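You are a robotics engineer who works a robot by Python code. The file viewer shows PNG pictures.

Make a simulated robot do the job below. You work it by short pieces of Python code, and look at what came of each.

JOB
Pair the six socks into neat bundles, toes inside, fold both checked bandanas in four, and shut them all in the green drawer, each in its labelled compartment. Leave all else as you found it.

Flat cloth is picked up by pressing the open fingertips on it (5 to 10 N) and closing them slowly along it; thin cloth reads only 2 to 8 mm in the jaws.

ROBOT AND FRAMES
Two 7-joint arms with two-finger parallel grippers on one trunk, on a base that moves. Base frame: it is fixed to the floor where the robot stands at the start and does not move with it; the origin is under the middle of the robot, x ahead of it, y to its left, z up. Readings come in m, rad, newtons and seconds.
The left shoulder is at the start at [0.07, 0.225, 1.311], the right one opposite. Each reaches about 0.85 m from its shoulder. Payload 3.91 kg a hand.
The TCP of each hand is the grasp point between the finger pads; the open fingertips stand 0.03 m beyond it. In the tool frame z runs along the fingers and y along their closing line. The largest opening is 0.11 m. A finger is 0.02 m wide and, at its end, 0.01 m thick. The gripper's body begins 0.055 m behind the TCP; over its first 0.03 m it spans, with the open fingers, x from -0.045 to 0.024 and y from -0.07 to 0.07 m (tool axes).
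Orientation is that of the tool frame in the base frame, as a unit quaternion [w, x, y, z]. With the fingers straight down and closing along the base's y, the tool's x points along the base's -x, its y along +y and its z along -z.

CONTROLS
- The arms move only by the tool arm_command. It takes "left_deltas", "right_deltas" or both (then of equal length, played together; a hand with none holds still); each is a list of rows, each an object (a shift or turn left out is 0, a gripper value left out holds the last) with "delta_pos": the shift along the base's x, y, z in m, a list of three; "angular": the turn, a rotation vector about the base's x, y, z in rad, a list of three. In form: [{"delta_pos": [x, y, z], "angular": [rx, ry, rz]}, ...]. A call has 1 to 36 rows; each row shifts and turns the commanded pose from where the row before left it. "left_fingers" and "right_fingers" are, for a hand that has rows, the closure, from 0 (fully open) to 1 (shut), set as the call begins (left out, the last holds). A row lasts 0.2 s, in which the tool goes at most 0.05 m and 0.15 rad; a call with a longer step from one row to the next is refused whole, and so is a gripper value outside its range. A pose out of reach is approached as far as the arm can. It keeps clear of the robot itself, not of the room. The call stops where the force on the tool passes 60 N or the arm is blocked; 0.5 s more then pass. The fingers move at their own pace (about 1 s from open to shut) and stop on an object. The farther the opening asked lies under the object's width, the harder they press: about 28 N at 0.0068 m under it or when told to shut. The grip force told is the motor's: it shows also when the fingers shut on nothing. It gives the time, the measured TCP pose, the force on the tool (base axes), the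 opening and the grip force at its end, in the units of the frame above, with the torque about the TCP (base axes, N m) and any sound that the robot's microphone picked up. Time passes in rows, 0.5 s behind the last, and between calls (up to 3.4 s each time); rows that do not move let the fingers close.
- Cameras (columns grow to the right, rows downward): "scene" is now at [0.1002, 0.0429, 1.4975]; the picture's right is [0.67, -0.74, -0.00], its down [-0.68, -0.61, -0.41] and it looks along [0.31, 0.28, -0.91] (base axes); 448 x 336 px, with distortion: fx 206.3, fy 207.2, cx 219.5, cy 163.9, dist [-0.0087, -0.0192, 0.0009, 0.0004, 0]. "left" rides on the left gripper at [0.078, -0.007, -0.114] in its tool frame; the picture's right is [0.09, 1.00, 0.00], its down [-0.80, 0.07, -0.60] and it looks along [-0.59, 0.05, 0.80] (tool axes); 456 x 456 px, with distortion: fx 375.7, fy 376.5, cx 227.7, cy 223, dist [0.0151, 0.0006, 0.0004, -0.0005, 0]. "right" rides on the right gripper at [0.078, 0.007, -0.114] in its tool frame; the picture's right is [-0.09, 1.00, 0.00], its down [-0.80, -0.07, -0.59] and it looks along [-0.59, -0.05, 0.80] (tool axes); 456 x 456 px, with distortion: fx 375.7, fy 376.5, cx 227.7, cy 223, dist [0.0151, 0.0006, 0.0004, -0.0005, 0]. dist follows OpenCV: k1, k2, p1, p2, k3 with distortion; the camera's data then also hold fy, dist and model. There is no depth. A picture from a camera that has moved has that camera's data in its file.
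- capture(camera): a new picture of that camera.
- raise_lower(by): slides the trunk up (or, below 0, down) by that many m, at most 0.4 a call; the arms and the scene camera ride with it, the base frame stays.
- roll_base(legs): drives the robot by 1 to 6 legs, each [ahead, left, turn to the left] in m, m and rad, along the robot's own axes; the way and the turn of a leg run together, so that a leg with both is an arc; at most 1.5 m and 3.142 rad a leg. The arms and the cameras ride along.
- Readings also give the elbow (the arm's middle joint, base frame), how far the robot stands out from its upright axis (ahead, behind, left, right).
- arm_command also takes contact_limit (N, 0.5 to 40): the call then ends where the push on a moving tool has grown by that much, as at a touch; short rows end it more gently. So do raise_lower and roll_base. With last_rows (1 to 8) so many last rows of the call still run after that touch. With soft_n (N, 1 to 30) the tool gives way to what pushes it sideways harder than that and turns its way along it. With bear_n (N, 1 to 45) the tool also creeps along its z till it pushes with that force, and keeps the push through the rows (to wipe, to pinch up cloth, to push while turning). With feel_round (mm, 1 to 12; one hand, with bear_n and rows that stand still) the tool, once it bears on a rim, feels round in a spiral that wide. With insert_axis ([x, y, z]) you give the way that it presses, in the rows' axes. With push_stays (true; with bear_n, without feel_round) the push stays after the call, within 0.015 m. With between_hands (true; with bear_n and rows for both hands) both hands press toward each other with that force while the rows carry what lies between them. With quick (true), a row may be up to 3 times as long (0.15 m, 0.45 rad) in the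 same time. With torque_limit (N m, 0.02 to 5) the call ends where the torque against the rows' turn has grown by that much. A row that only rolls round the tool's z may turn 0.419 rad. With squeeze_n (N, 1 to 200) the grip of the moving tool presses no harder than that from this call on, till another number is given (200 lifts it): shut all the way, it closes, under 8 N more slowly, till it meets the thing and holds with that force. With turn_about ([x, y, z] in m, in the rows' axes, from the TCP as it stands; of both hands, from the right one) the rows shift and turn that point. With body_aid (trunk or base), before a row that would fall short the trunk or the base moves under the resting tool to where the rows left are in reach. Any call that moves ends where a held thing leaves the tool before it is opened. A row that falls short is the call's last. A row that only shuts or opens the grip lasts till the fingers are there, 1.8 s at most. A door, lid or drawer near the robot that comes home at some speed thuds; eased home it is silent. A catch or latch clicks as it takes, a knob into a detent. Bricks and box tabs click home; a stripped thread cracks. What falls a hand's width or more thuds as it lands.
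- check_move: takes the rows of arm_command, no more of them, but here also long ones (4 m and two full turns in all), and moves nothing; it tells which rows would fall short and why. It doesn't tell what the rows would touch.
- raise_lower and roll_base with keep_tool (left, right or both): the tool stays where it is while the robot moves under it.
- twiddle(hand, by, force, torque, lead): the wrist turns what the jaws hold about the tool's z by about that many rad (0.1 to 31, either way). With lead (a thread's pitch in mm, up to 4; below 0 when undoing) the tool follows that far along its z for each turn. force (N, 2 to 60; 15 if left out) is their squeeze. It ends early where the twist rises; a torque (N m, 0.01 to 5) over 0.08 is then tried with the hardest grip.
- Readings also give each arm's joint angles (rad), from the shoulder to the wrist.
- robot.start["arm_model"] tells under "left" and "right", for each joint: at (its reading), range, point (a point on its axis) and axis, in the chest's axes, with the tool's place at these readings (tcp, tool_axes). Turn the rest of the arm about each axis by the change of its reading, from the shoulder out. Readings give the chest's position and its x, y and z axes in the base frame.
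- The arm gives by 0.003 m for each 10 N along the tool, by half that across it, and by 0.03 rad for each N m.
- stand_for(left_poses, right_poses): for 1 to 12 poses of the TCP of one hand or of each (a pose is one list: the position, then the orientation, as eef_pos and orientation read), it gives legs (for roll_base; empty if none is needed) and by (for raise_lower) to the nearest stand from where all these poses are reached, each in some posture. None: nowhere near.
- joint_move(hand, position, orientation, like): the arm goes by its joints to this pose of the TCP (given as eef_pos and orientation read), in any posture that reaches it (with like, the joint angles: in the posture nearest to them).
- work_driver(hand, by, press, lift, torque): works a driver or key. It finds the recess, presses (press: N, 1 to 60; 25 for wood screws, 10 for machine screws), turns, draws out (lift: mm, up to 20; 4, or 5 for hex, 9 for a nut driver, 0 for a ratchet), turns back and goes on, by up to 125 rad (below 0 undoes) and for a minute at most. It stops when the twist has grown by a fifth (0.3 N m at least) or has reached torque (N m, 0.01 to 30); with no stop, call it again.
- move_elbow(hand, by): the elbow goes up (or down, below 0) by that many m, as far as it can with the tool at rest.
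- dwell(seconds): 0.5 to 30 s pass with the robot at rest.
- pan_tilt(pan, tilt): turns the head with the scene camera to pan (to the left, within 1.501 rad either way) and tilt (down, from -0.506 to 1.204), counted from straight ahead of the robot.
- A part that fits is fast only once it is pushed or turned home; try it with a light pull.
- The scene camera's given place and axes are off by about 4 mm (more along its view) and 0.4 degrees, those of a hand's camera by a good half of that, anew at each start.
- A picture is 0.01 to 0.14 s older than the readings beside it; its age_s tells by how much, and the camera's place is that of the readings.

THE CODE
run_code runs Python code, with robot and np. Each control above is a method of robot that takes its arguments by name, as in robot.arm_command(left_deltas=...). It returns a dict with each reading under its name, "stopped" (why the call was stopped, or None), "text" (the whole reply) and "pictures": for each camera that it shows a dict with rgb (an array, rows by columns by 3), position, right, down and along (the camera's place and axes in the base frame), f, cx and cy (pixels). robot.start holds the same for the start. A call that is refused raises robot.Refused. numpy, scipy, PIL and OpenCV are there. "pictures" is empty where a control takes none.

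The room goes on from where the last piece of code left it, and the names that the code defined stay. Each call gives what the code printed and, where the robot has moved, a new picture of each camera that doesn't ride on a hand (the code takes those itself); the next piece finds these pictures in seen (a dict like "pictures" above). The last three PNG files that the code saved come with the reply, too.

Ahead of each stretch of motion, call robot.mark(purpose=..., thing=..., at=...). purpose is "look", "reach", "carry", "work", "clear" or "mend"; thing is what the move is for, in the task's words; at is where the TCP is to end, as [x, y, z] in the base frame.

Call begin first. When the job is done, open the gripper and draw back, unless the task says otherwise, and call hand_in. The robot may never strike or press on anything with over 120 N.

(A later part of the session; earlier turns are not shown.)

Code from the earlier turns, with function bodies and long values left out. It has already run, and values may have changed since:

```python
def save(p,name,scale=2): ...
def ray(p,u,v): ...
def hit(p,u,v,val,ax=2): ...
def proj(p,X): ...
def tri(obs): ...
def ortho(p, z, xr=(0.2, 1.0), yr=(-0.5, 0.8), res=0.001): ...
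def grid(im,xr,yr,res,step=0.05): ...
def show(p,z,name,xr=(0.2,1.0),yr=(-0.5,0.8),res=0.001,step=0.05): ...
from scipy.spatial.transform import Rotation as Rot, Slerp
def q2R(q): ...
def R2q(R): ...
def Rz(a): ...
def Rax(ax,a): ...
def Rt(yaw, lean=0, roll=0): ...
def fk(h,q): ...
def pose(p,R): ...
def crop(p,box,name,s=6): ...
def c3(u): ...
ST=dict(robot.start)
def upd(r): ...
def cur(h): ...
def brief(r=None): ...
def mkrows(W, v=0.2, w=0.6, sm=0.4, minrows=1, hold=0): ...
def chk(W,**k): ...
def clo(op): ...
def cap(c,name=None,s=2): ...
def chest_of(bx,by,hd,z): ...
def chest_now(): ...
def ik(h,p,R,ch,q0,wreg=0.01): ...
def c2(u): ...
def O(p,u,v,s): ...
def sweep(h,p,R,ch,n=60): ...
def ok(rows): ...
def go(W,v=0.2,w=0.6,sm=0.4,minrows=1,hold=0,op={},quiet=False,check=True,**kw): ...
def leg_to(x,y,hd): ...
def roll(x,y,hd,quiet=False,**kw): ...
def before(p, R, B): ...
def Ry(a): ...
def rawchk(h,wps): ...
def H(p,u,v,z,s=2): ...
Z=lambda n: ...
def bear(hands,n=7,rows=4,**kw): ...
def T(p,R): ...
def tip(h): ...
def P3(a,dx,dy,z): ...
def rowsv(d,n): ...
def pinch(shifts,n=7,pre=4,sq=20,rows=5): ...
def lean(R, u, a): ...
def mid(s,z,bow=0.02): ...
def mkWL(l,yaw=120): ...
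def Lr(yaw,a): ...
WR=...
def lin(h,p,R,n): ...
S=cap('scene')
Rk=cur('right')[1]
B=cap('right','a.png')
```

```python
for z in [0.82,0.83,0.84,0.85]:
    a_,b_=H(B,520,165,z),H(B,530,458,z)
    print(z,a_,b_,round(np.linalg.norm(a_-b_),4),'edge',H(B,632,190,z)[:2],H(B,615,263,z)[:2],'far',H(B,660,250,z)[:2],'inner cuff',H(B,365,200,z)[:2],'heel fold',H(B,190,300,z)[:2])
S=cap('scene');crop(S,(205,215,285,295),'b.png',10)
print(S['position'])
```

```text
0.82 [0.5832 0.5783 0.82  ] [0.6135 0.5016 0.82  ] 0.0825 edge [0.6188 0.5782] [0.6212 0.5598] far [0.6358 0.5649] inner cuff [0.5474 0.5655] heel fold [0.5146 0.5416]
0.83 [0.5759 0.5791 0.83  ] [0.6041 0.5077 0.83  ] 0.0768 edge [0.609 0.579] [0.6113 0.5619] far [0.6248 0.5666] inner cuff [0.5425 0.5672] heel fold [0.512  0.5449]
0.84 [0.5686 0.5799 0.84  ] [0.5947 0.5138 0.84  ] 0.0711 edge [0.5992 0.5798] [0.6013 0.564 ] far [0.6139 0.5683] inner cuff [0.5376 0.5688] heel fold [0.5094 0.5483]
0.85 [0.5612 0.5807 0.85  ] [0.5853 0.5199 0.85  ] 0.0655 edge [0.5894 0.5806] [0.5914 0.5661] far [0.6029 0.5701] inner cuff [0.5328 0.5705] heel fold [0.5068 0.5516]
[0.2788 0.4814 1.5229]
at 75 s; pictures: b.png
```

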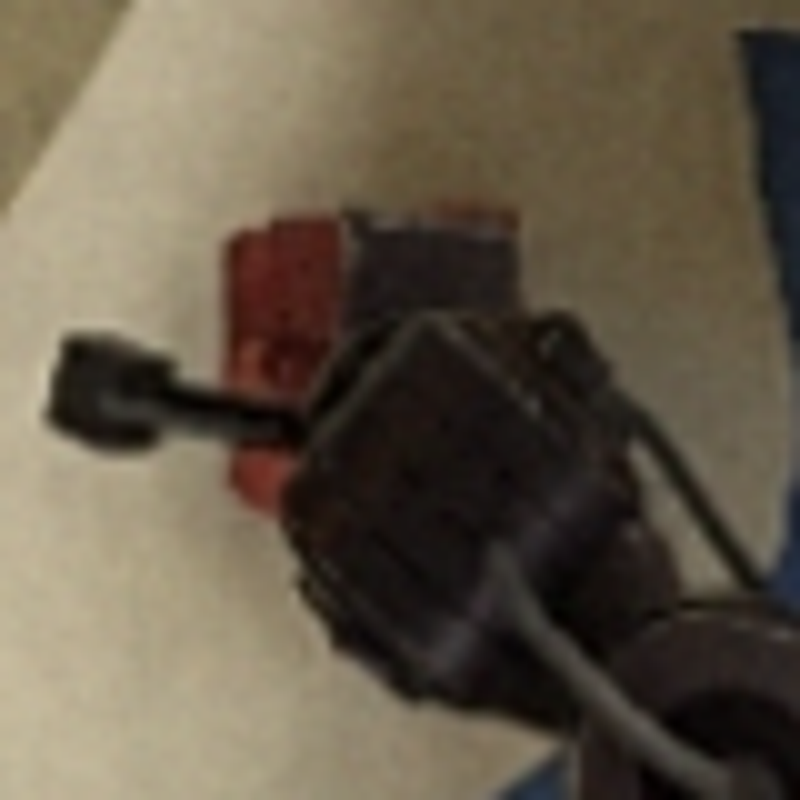

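```python
robot.mark(purpose='work',thing='smooth the red cuff over the bundle',at=[0.52,0.52,0.86])
yaw=-66;u=Rz(yaw+90)@np.array([1,0,0.]);Rs=Lr(yaw,-12);op=0.05
def byouter(p,R,op,s=1): return T(np.array(p)-s*R[:,1]*(op/2+0.003),R)
W=[T([0.565,0.542,0.862],Lr(-68,24)),byouter([0.626,0.557,0.848],Lr(yaw,-5),op),byouter([0.624,0.556,0.825],Rs,op)]
r=go({'right':W},v=[0.08,0.08,0.05],op={'right':op},quiet=True)
B=cap('right','a.png')
r=go({'right':[byouter([0.624-0.06*u[0],0.556-0.06*u[1],0.825],Rs,op)]},v=0.06)
B=cap('right','b.png')
```

```text
> right joints allow a turn about the tool's z of: [1.745, -1.396]
left [0.5552 0.7796 0.9145] z [ 0.18  0.01 -0.98] y [-0.49  0.87 -0.08] F [ 0.4  1.3 -1. ] open 0.0346 gf 0.0 q [ 0.07 -0.1   0.09  1.81 -0.26 -1.71  0.37] elb [0.196, 0.65, 1.014]
right [0.55   0.523  0.8601] z [-0.19 -0.08 -0.98] y [ 0.89  0.4  -0.21] F [ 1.1  1.8 -0.3] open 0.0499 gf 0.8 q [ 0.17 -0.03 -0.62  1.55  0.55 -1.93  1.56] elb [0.349, 0.276, 1.018]
base [0.1541, 0.4294, 0.325] chest [0.1574, 0.4285, 1.3099] out [0.53, 0.26, 0.29, 0.29] t 80.6
at 81 s; pictures: scene, a.png, b.png
```

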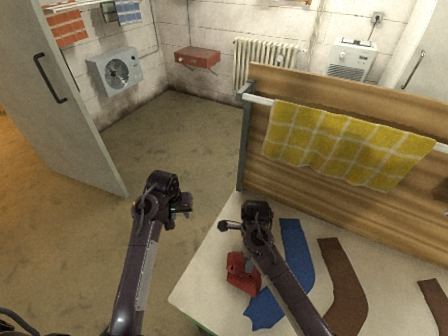

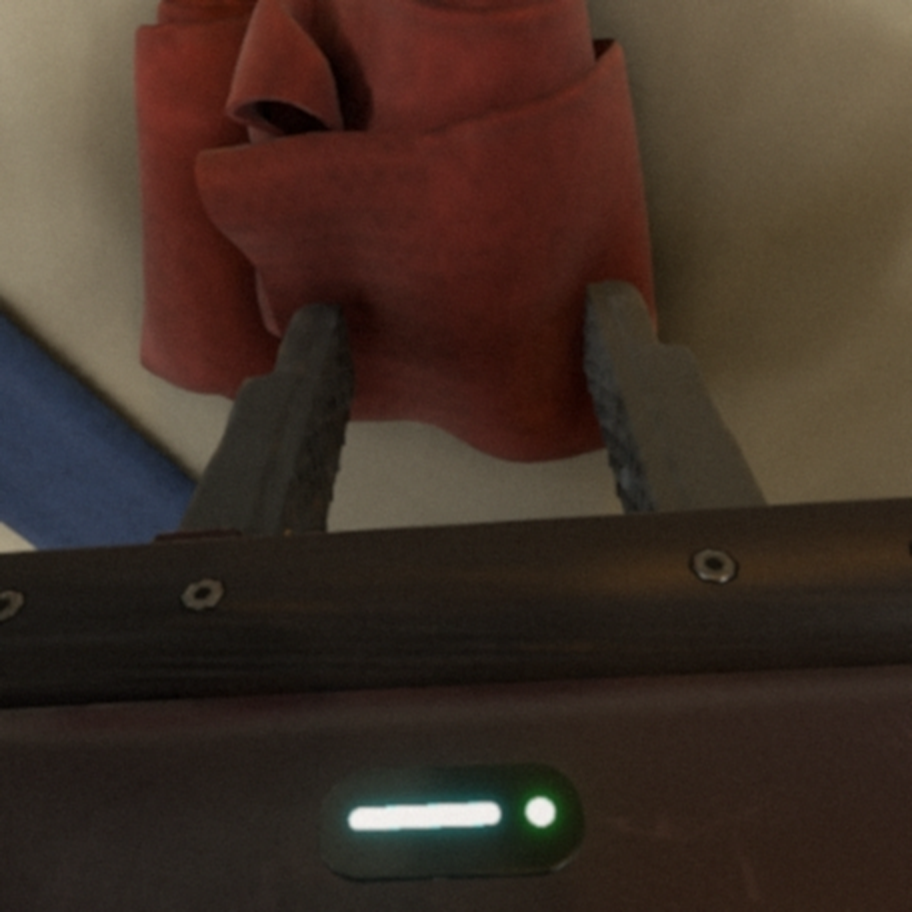

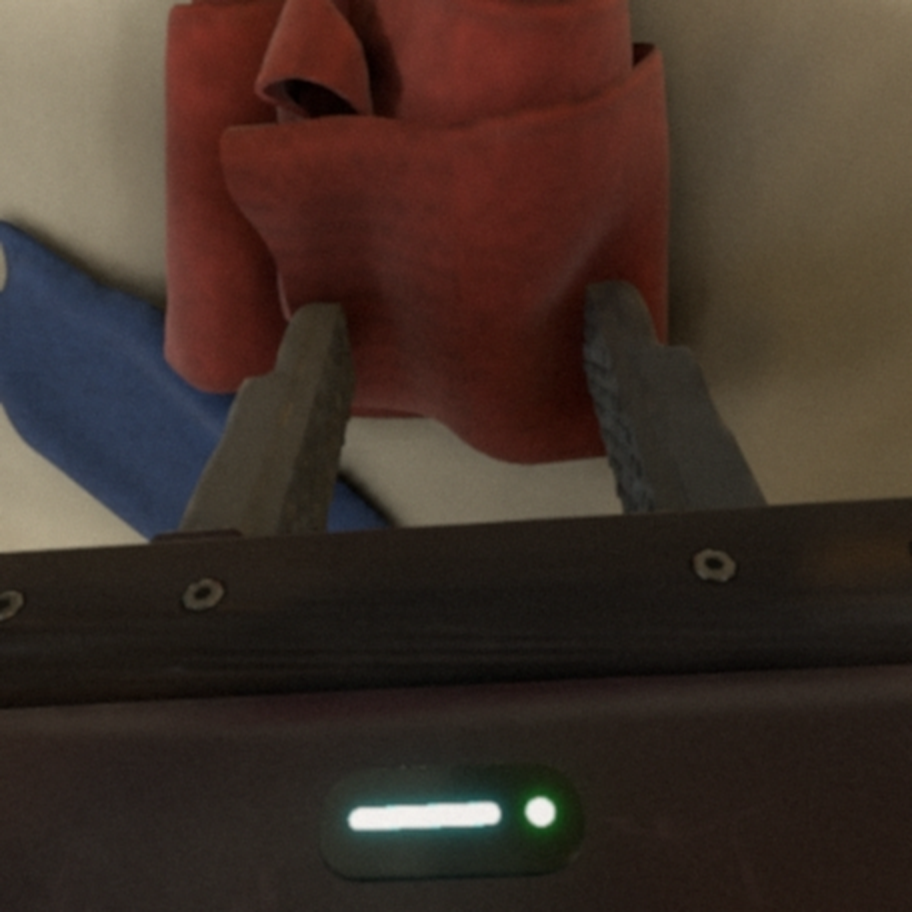

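```python
robot.mark(purpose='mend',thing='red bundle, off the blue sock',at=[0.545,0.585,0.852])
t0=tip('right');Rv=Lr(yaw,0)
r=go({'right':[T([t0[0],t0[1],0.822],Rv),T([t0[0]+0.012,t0[1]+0.03,0.822],Rv),T([t0[0]+0.012,t0[1]+0.066,0.822],Rv)]},v=0.06,quiet=True)
robot.mark(purpose='clear',thing='red bundle',at=[0.56,0.48,0.92])
t0=tip('right')
r=go({'right':[T(t0+[0,0,0.05],Lr(yaw,6))]},v=0.12)
B=cap('right','a.png');S=cap('scene');crop(S,(195,215,285,305),'b.png',10)
```

```text
> right joints allow a turn about the tool's z of: [1.745, -1.745]
left [0.5551 0.7796 0.9145] z [ 0.18  0.01 -0.98] y [-0.49  0.87 -0.08] F [ 0.4  1.1 -1.2] open 0.0346 gf 0.1 q [ 0.07 -0.1   0.09  1.81 -0.26 -1.71  0.37] elb [0.196, 0.65, 1.014]
right [0.5531 0.5859 0.9018] z [ 0.1   0.04 -0.99] y [0.91 0.4  0.11] F [-0.8 -1.1 -1.4] open 0.0499 gf 0.0 q [ 0.25  0.01 -0.86  1.65  0.62 -1.77  1.72] elb [0.37, 0.275, 1.023]
base [0.1541, 0.4294, 0.325] chest [0.1572, 0.4285, 1.3099] out [0.53, 0.26, 0.29, 0.29] t 84.8
at 85 s; pictures: scene, a.png, b.png
```

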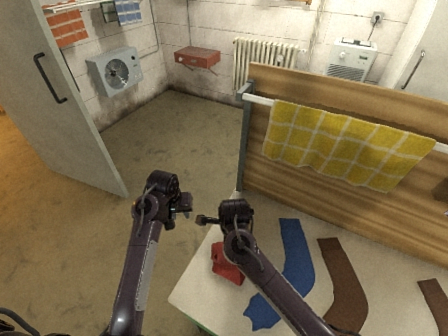

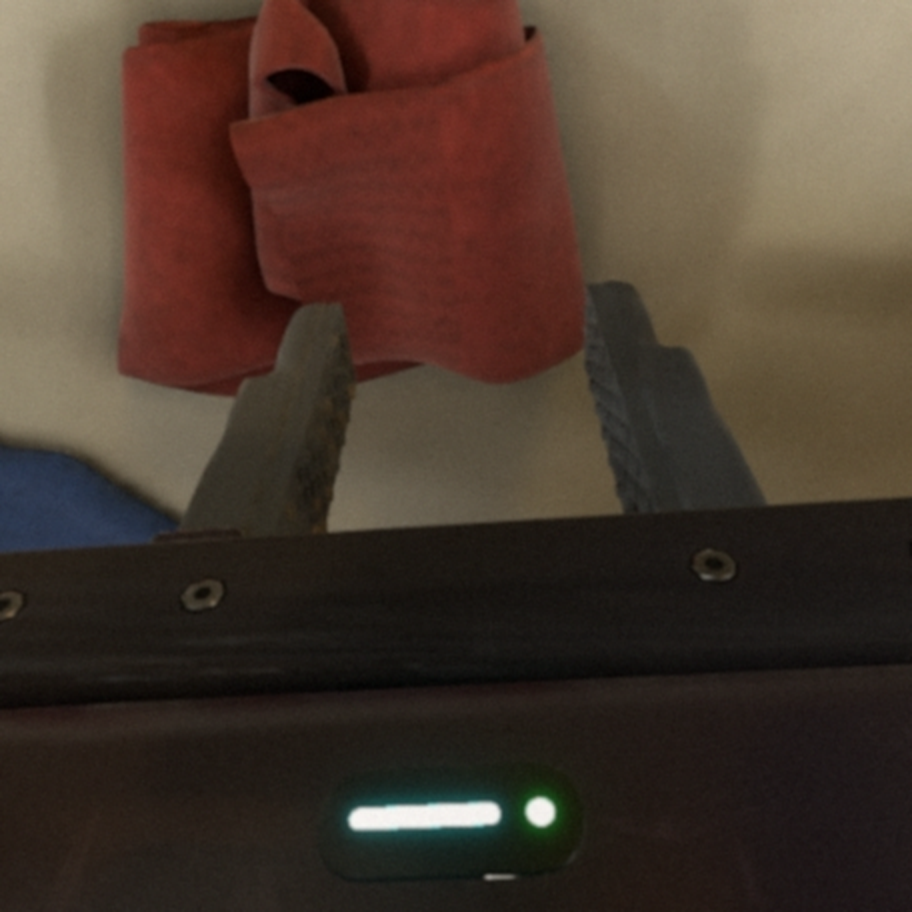

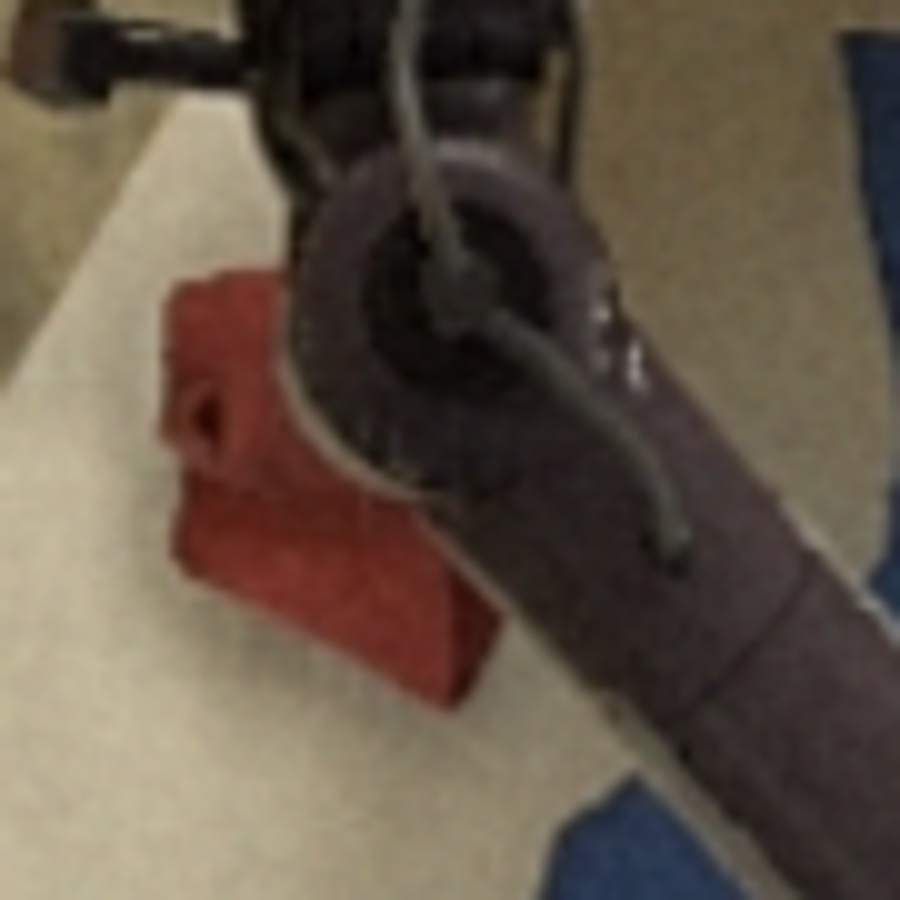

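```python
Bb=(0.15,-0.02,-30)
chb=chest_of(*Bb,1.31)
qLn=np.array([0.4,0.15,0.2,1.4,0,-1.5,-0.6]);qRn=np.array([0.04,0.24,-0.96,1.96,0.68,-1.84,1.6])
for h,(p,R),q in [('left',T([0.718,-0.218,0.803],Rt(-64)),qLn),('right',T([0.43,-0.21,0.803],Rt(-118)),qRn),('right',T([0.40,-0.21,0.92],Ry(12)@Rt(-118)),qRn),('left',T([0.68,-0.21,0.92],Ry(25)@Rt(-64)),qLn)]:
    s=ik(h,p,R,chb,q);print(h,s[0].round(2),round(s[1],4),round(s[2],1),s[3][3].round(3))
Bc=(0.13,0.46,-14);chc=chest_of(*Bc,1.31)
for h,(p,R),q in [('left',T([0.742,0.42,0.812],Ry(22)@Rt(-64)),qLn),('right',T([0.445,0.44,0.803],Rt(-120)),qRn),('right',T([0.46,0.37,0.92],Ry(12)@Rt(-118)),qRn),('right',T([0.63,0.385,0.82],Ry(11)@Rt(-64)),qRn),('left',T([0.712,0.42,0.803],Rt(-64)),qLn)]:
    s=ik(h,p,R,chc,q);print(h,s[0].round(2),round(s[1],4),round(s[2],1),s[3][3].round(3))
pr,Rr=before(*T([0.432,-0.208,0.865],Rt(-118)),Bb);pl,Rl=before(*T([0.675,-0.17,0.87],Ry(18)@Rt(-64)),Bb)
print(pr,pl)
chk({'right':[(pr,Rr)],'left':[(pl,Rl)]})
chk({'right':[(pr,Rr)]})
sweep('left',pl,Rl,chest_now(),25)
```

```text
left [ 0.52 -0.12 -0.19  0.97  0.07 -1.51 -0.44] 0.0 0.0 [0.451 0.021 1.064]
right [-0.02  0.15 -0.87  1.78  0.75 -1.68  1.66] 0.0 0.0 [ 0.093 -0.28   1.011]
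right [ 0.04  0.45 -1.05  2.28  0.76 -1.78  1.91] 0.0 0.0 [ 0.063 -0.362  1.033]
left [ 0.39  0.22 -0.71  1.67  0.13 -1.67 -0.06] 0.0 0.0 [0.464 0.12  1.044]
left [ 0.35  0.06 -0.49  1.28  0.14 -1.27 -0.53] 0.0 0.0 [0.374 0.639 1.035]
right [ 0.09  0.03 -1.12  1.63  0.91 -1.69  2.05] 0.0 0.0 [0.186 0.225 1.012]
right [ 0.24  0.35 -1.16  2.12  0.78 -1.85  2.25] 0.0 0.0 [0.201 0.122 1.033]
right [ 0.27 -0.15 -0.65  1.33  0.28 -1.46  1.27] 0.0 0.0 [0.253 0.257 1.031]
left [ 0.47 -0.11 -0.21  1.06 -0.05 -1.54 -0.59] 0.0 0.0 [0.395 0.589 1.054]
[0.4816 0.5167 0.895 ] [0.6076 0.7172 0.8985]
10 rows: every row is in reach
5 rows: every row is in reach
   [0.22 0.73 1.03] 0.4 [ 0.23  0.17 -0.45  1.65 -0.13 -1.6  -0.03]
   [0.23 0.73 1.03] 0.4 [ 0.28  0.18 -0.62  1.61  0.62 -1.61 -0.61]
   [0.26 0.72 1.04] 0.19 [ 0.36  0.08 -0.26  1.48 -1.28 -1.62  0.91]
   [0.33 0.84 1.16] 0.0 [ 0.97  0.46 -1.22  1.43 -1.47 -0.84  1.8 ]
   [0.36 0.86 1.23] 0.19 [ 1.29  0.47 -1.7   1.48 -1.28 -0.54  1.97]
   [0.42 0.77 1.37] 0.0 [ 1.84  0.1  -2.57  1.6  -0.73 -0.04  2.44]
at 85 s; pictures: scene
```

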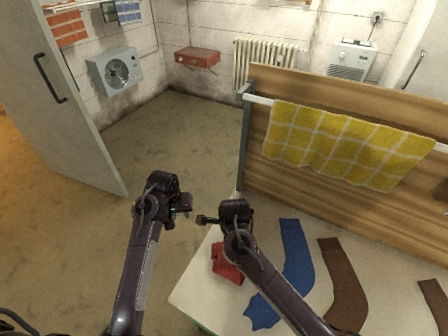

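```python
pl,Rl=before(*T([0.640,-0.145,0.87],Ry(18)@Rt(-64)),Bb)
robot.mark(purpose='reach',thing='blue sock at the right end',at=[0.432,-0.208,0.895])
r=go({'right':[(pr,Rr)],'left':[(pl,Rl)]},op={'left':0.04,'right':0.06},quiet=True)
r=roll(*Bb)
A=cap('left');B=cap('right','a.png');S=cap('scene','b.png',3)
show(S,0.803,'c.png',(0.3,0.85),(-0.40,0.32),0.0005,0.05)
```

```text
left [ 0.6384 -0.1431  0.8981] z [ 0.31  0.   -0.95] y [0.85 0.45 0.28] F [ 0.6  0.1 -0.8] open 0.0406 gf 0.2 q [ 0.11  0.18 -0.37  1.8  -0.49 -1.64  0.27] elb [0.391, 0.15, 1.018]
right [ 0.4414 -0.2096  0.8951] z [-0.    0.01 -1.  ] y [ 0.89 -0.46 -0.01] F [-1.4  0.2 -0.3] open 0.0601 gf 0.1 q [ 0.09  0.2  -0.93  1.92  0.69 -1.88  1.8 ] elb [0.116, -0.317, 1.015]
base [0.1567, -0.0281, -0.509] chest [0.1573, -0.0286, 1.31] out [0.51, 0.26, 0.34, 0.34] t 90.3
at 90 s; pictures: scene, a.png, b.png, c.png
```

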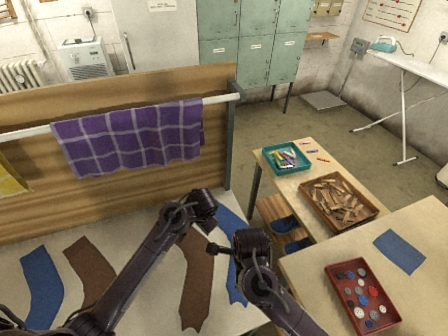

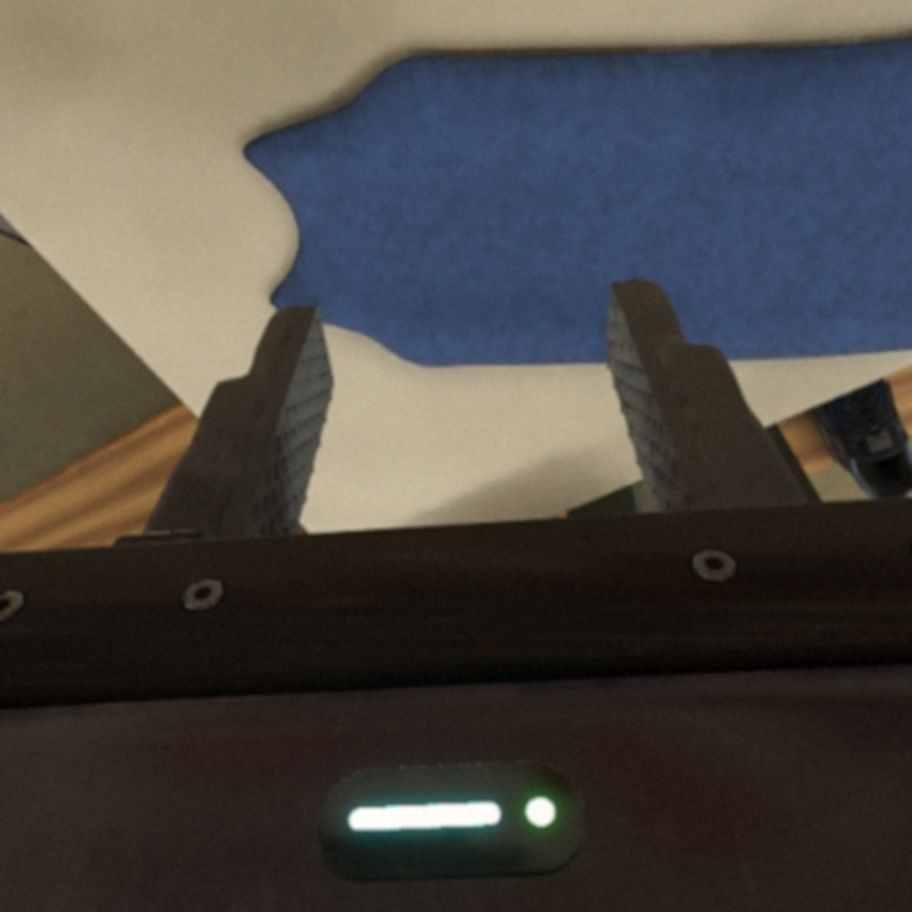

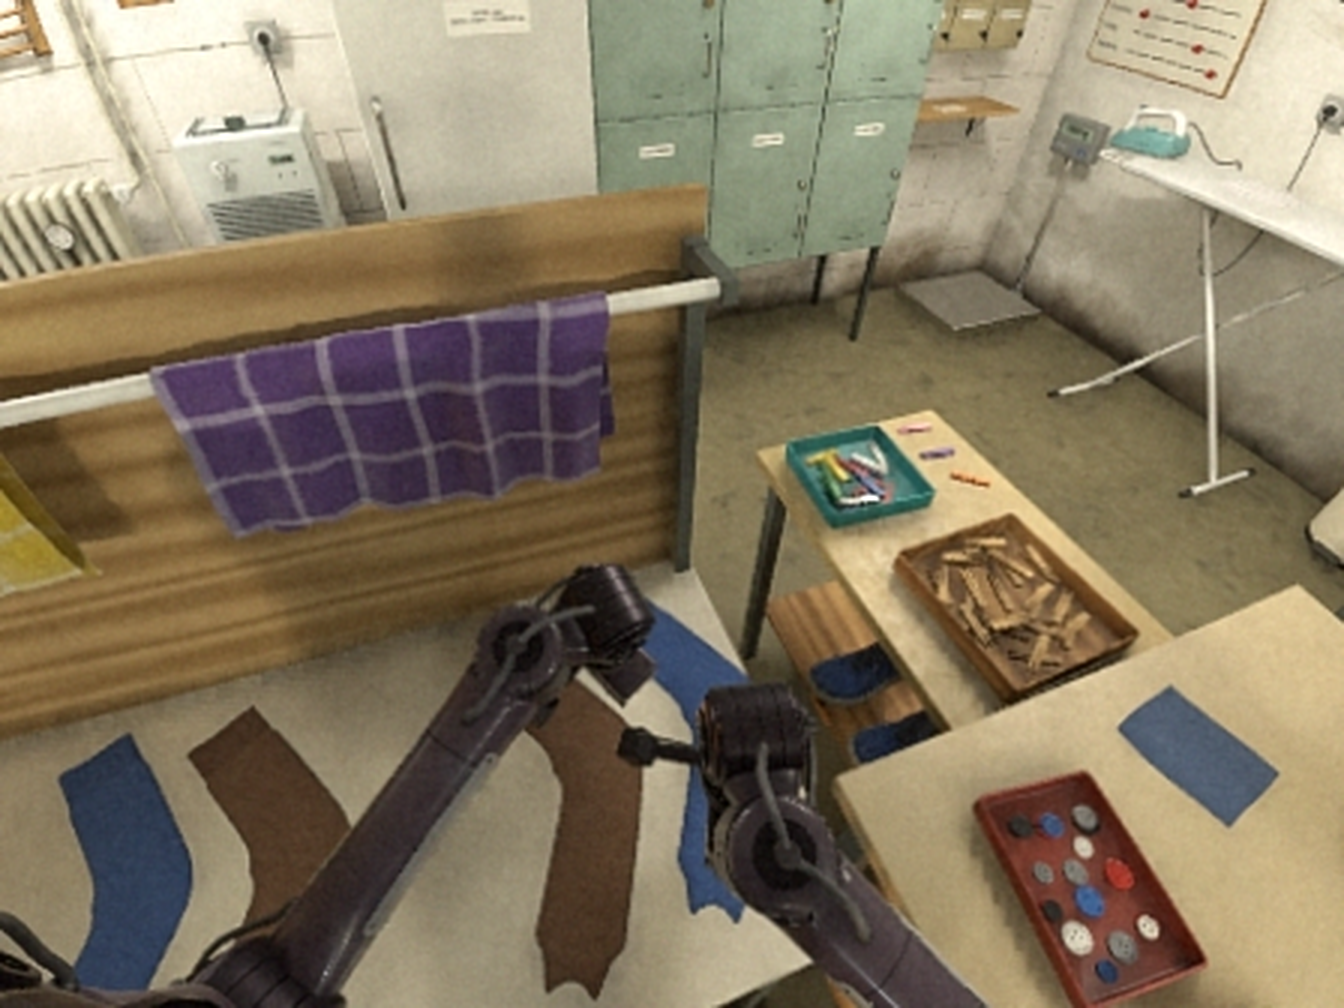

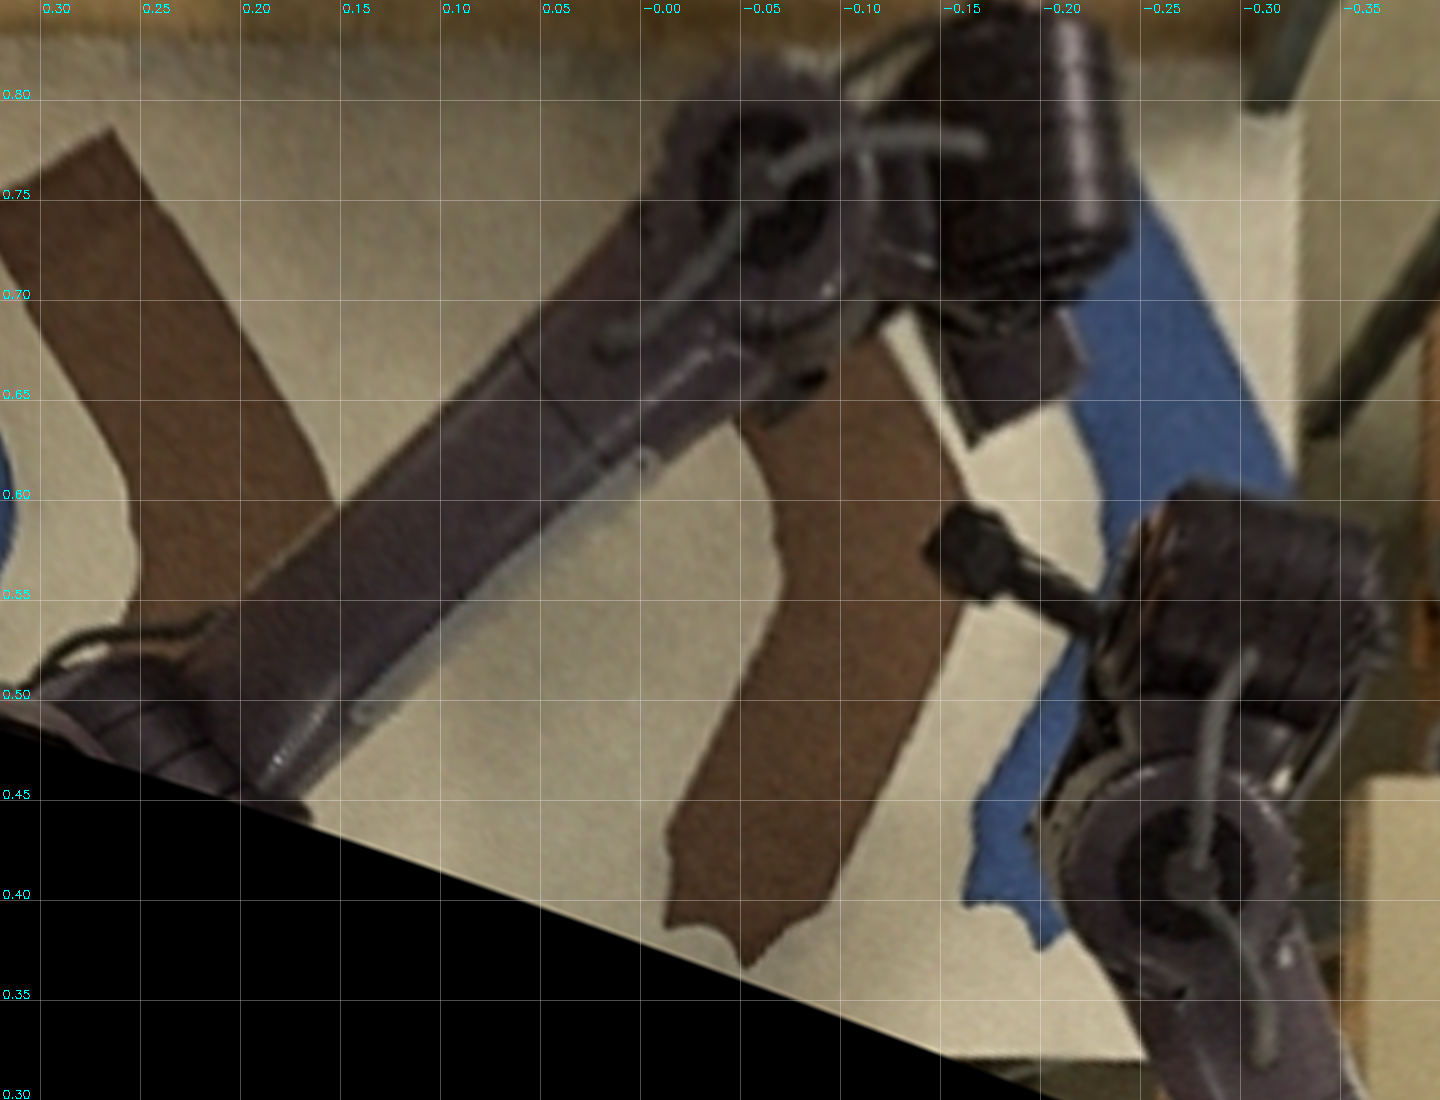

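```python
pts=np.array([H(B,u,v,0.803)[:2] for u,v in[(244,150),(272,300),(405,58),(422,365),(900,39),(900,350)]]);print(pts)
sp=pts[:2].mean(0);f=(pts[4]+pts[5]-pts[2]-pts[3]);f/=np.linalg.norm(f);print(sp,f,np.degrees(np.arctan2(f[1],f[0])))
yawT=np.degrees(np.arctan2(f[1],f[0]))-90;RT=Rt(yawT);c=sp+0.051*f
robot.mark(purpose='reach',thing='blue sock toe',at=[float(c[0]),float(c[1]),0.833])
r=go({'right':[T([*c,0.835],RT),T([*c,0.807],RT)]},v=[0.12,0.07],quiet=True)
r=pinch({'right':0.026*f})
B=cap('right','a.png')
```

```text
[[ 0.4054 -0.1603]
 [ 0.3835 -0.1973]
 [ 0.4538 -0.1649]
 [ 0.4092 -0.2395]
 [ 0.5575 -0.2255]
 [ 0.5377 -0.3135]]
[ 0.3945 -0.1788] [ 0.8652 -0.5015] -30.096809865263026
pressed [('right', array([ 0.4383, -0.2047,  0.8323]), [-0.7, 1.3, 5.3])]
  > right joints allow a turn about the tool's z of: [1.745, -2.269]
left [ 0.6373 -0.1452  0.8984] z [ 0.31  0.01 -0.95] y [0.85 0.45 0.28] F [ 1.3 -0.3 -0.6] open 0.0406 gf 0.0 q [ 0.11  0.18 -0.37  1.8  -0.49 -1.64  0.27] elb [0.391, 0.15, 1.018]
right [ 0.462  -0.2178  0.8321] z [ 0.  0. -1.] y [ 0.87 -0.5   0.  ] F [-0.6  0.6  6.4] open 0.0138 gf 1.2 q [ 0.02  0.08 -0.82  1.7   0.7  -1.67  1.71] elb [0.118, -0.277, 1.01]
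base [0.1565, -0.0285, -0.511] chest [0.1557, -0.0306, 1.3101] out [0.51, 0.26, 0.34, 0.3] t 95.9
at 96 s; pictures: scene, a.png
```

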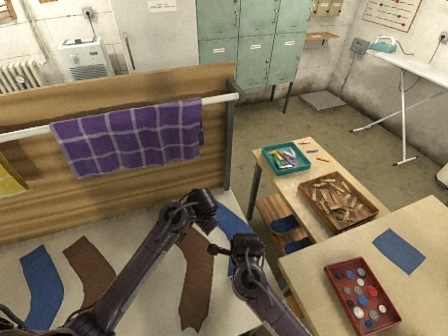

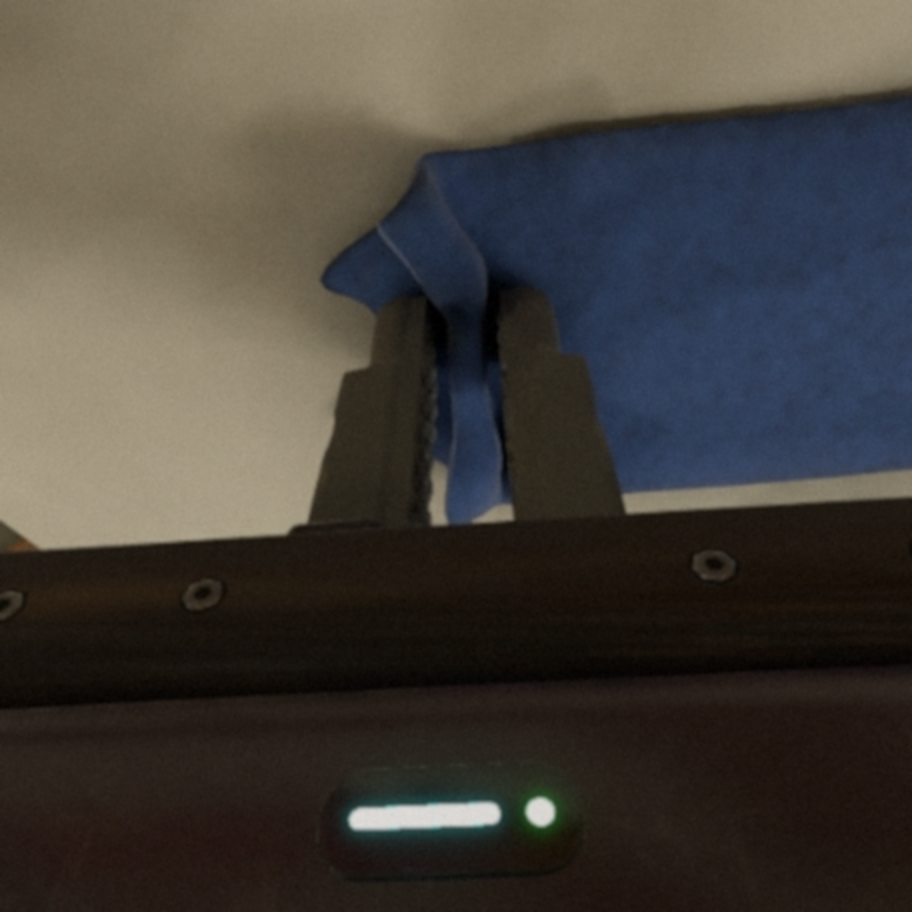

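```python
r=upd(robot.arm_command(right_deltas=Z(2)));print(ST['right_opening'],ST['right_grip_force'])
t0=tip('right');toeB=dict(sp=sp,f=f,grip=t0[:2].copy())
robot.mark(purpose='reach',thing='blue sock cuff',at=[0.714,-0.21,0.87])
r=go({'right':[T(t0+[-0.004,0,0.005],RT),T(t0+[-0.033,0.004,0.005],RT)],'left':[T([0.66,-0.16,0.865],Ry(15)@Rt(-64)),T([0.708,-0.208,0.845],Ry(4)@Rt(-64))]},v=0.1)
A=cap('left','a.png');show(A,0.803,'b.png',(0.6,0.84),(-0.32,-0.1),0.00025,0.02)
```

```text
0.0036 17.1
  > left joints allow a turn about the tool's z of: [4.014, -3.84]
  > right joints allow a turn about the tool's z of: [1.745, -2.094]
left [ 0.7068 -0.2066  0.8747] z [ 0.07  0.   -1.  ] y [0.9  0.44 0.06] F [ 1.5 -0.7 -1. ] open 0.0406 gf 0.1 q [ 0.44 -0.06 -0.16  1.24 -0.49 -1.63  0.05] elb [0.44, 0.044, 1.048]
right [ 0.4276 -0.2136  0.8345] z [ 0. -0. -1.] y [ 0.87 -0.5   0.  ] F [ 1.4  0.  -0.2] open 0.0036 gf 17.1 q [-0.03  0.17 -0.88  1.81  0.73 -1.69  1.75] elb [0.089, -0.293, 1.012]
base [0.1565, -0.0285, -0.511] chest [0.1563, -0.0315, 1.31] out [0.62, 0.26, 0.28, 0.33] t 99.4
at 99 s; pictures: scene, a.png, b.png
```

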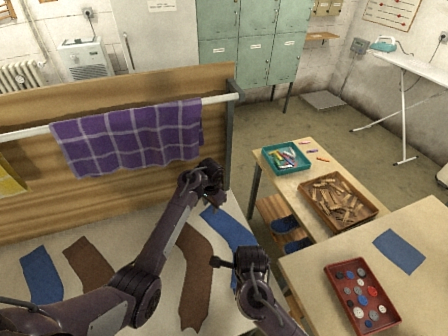

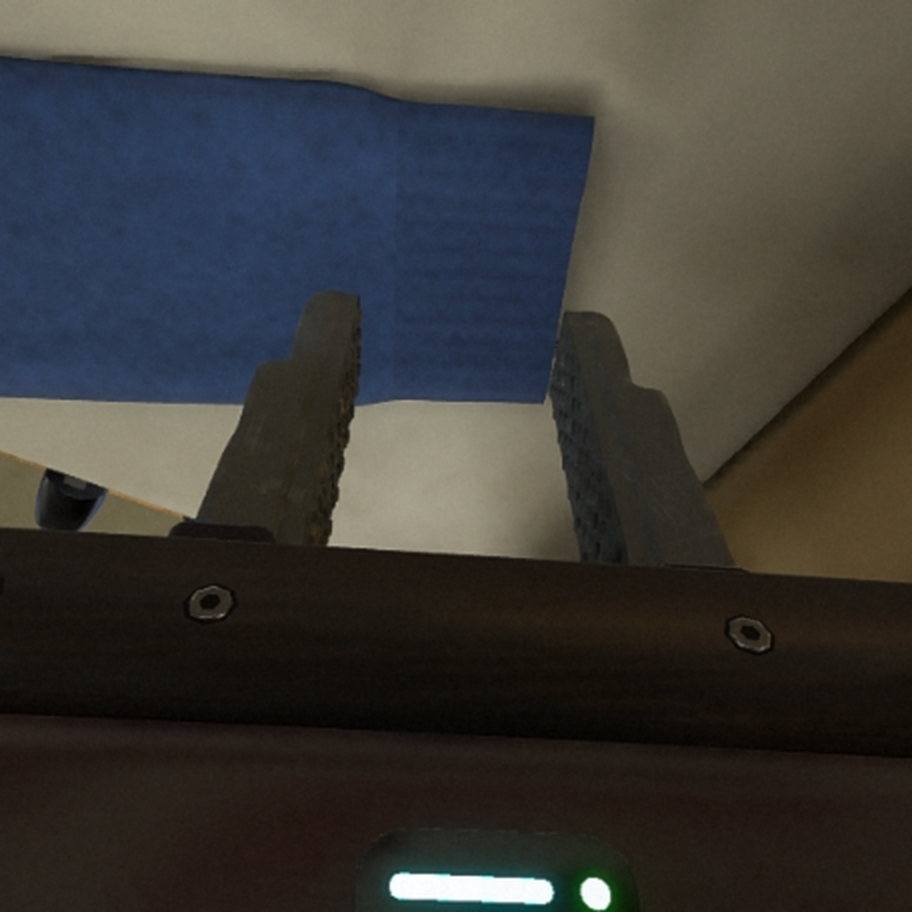

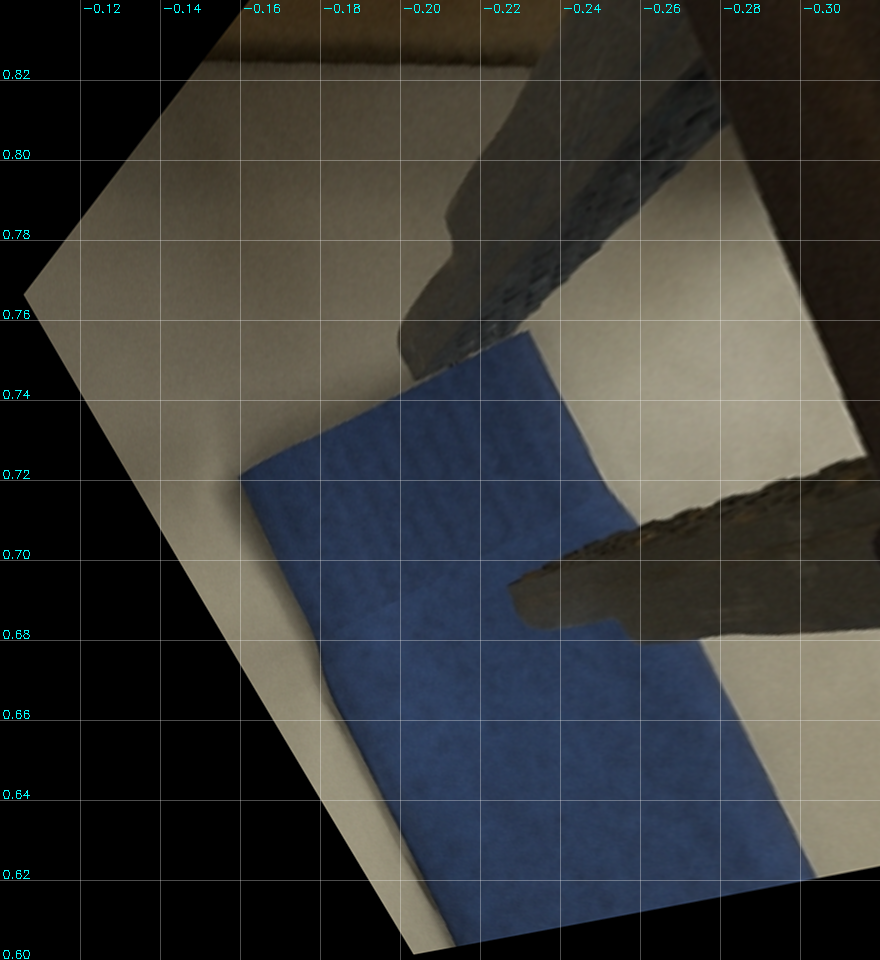

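```python
eB=np.array([0.7395,-0.196]);uB=np.array([0.895,0.446]);RC=Rt(-63.5);c=eB-0.0255*uB
robot.mark(purpose='reach',thing='blue sock cuff',at=[float(c[0]),float(c[1]),0.833])
r=go({'left':[T([*c,0.825],RC),T([*c,0.806],RC)]},v=[0.1,0.07],quiet=True)
r=pinch({'left':-0.017*uB},rows=6)
A=cap('left','a.png');print(tip('left'),tip('right'))
```

```text
pressed [('left', array([ 0.7165, -0.2079,  0.8328]), [1.2, 0.1, 8.7])]
  > left joints allow a turn about the tool's z of: [5.061, -2.269]
left [ 0.7019 -0.2165  0.8328] z [ 0. -0. -1.] y [0.89 0.45 0.  ] F [0.9 0.4 8.5] open 0.0034 gf 21.9 q [ 0.49 -0.07 -0.17  1.04 -0.45 -1.53  0.03] elb [0.449, 0.034, 1.056]
right [ 0.427  -0.2135  0.8347] z [ 0. -0. -1.] y [ 0.87 -0.5   0.  ] F [ 1.2 -0.2 -0.2] open 0.0036 gf 17.0 q [-0.03  0.17 -0.88  1.81  0.73 -1.69  1.75] elb [0.089, -0.292, 1.012]
base [0.1564, -0.0285, -0.511] chest [0.1546, -0.031, 1.3101] out [0.62, 0.26, 0.28, 0.33] t 104.1
[ 0.702  -0.2165  0.8028] [ 0.4271 -0.2136  0.8047]
at 104 s; pictures: scene, a.png
```

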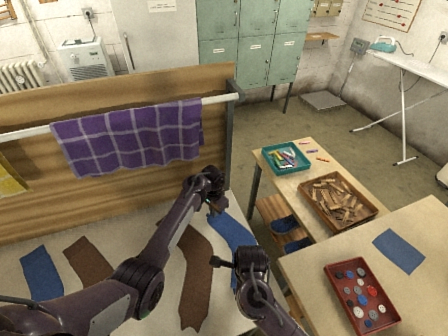

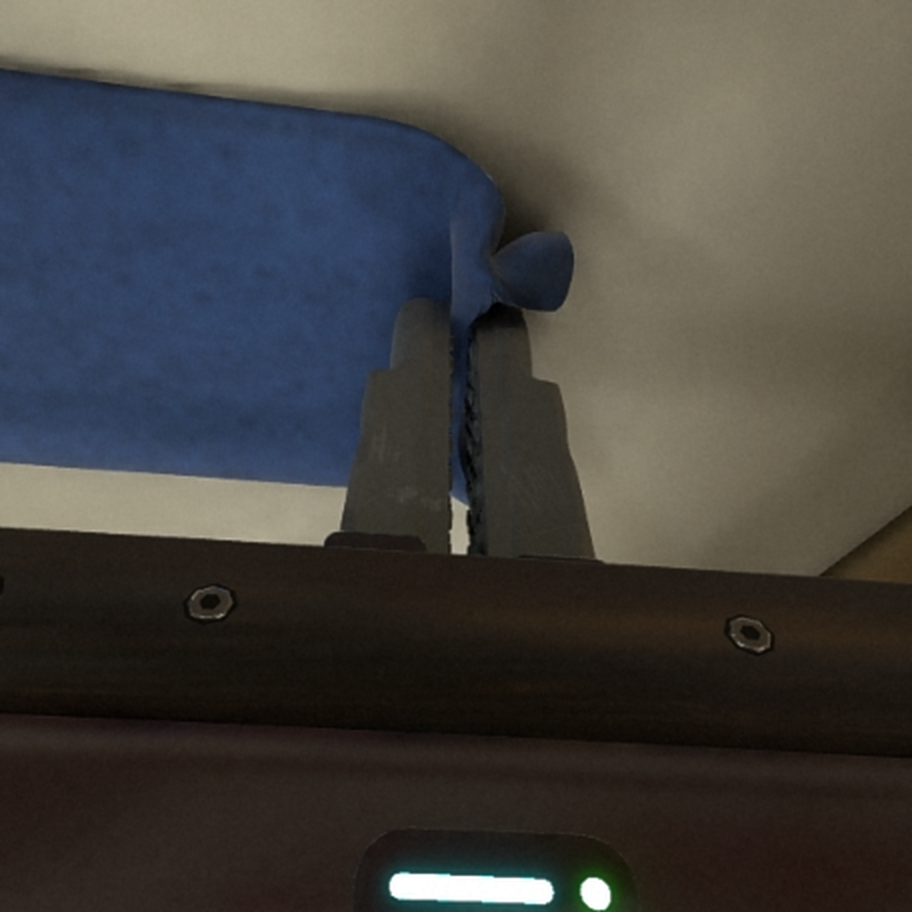

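```python
Bc=(0.13,0.46,-14)
gT=np.array([0.466,0.419]);gC=np.array([0.744,0.422]);RT1=Rt(-121.5);RC1=Rt(-65.5)
hr=before(*T([gT[0]-0.010,gT[1]-0.065,0.925],Ry(12)@RT1),Bc);hl=before(*T([gC[0]-0.008,gC[1]-0.065,0.925],Ry(30)@RC1),Bc)
tl=tip('left');tr=tip('right')
robot.mark(purpose='carry',thing='blue sock onto its mate',at=[0.72,0.357,0.95])
r=go({'left':[T(tl+[0.002,-0.002,0.045],Ry(12)@RC),hl],'right':[T(tr+[0,-0.002,0.045],Ry(4)@RT),hr]},v=0.12,quiet=True)
S=cap('scene');crop(S,(170,180,290,320),'c.png',7)
print(ST['left_opening'],ST['right_opening'])
if min(ST['left_opening'],ST['right_opening'])>0.002:
    r=roll(*Bc)
    A=cap('left','a.png');B=cap('right');S=cap('scene')
    show(S,0.803,'b.png',(0.33,0.85),(0.1,0.72),0.0005,0.05)
    print(tip('left'),tip('right'))
```

```text
0.0036 0.0036
left [0.7159 0.3528 0.946 ] z [ 0.49 -0.   -0.87] y [0.8  0.4  0.45] F [ 1.6  1.2 -1.2] open 0.0036 gf 16.9 q [ 0.55  0.14 -0.69  1.44 -0.41 -1.46  0.15] elb [0.42, 0.647, 1.064]
right [0.4473 0.3517 0.9533] z [ 0.2  -0.   -0.98] y [ 0.83 -0.53  0.17] F [-0.5  1.1  0.4] open 0.0036 gf 16.9 q [ 0.23  0.38 -1.12  2.15  0.79 -1.86  2.26] elb [0.183, 0.117, 1.034]
base [0.1267, 0.4612, -0.253] chest [0.128, 0.4577, 1.31] out [0.63, 0.26, 0.33, 0.39] t 110.0
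[0.7307 0.3528 0.9199] [0.4533 0.3516 0.9239]
at 111 s; pictures: scene, c.png, a.png, b.png
```

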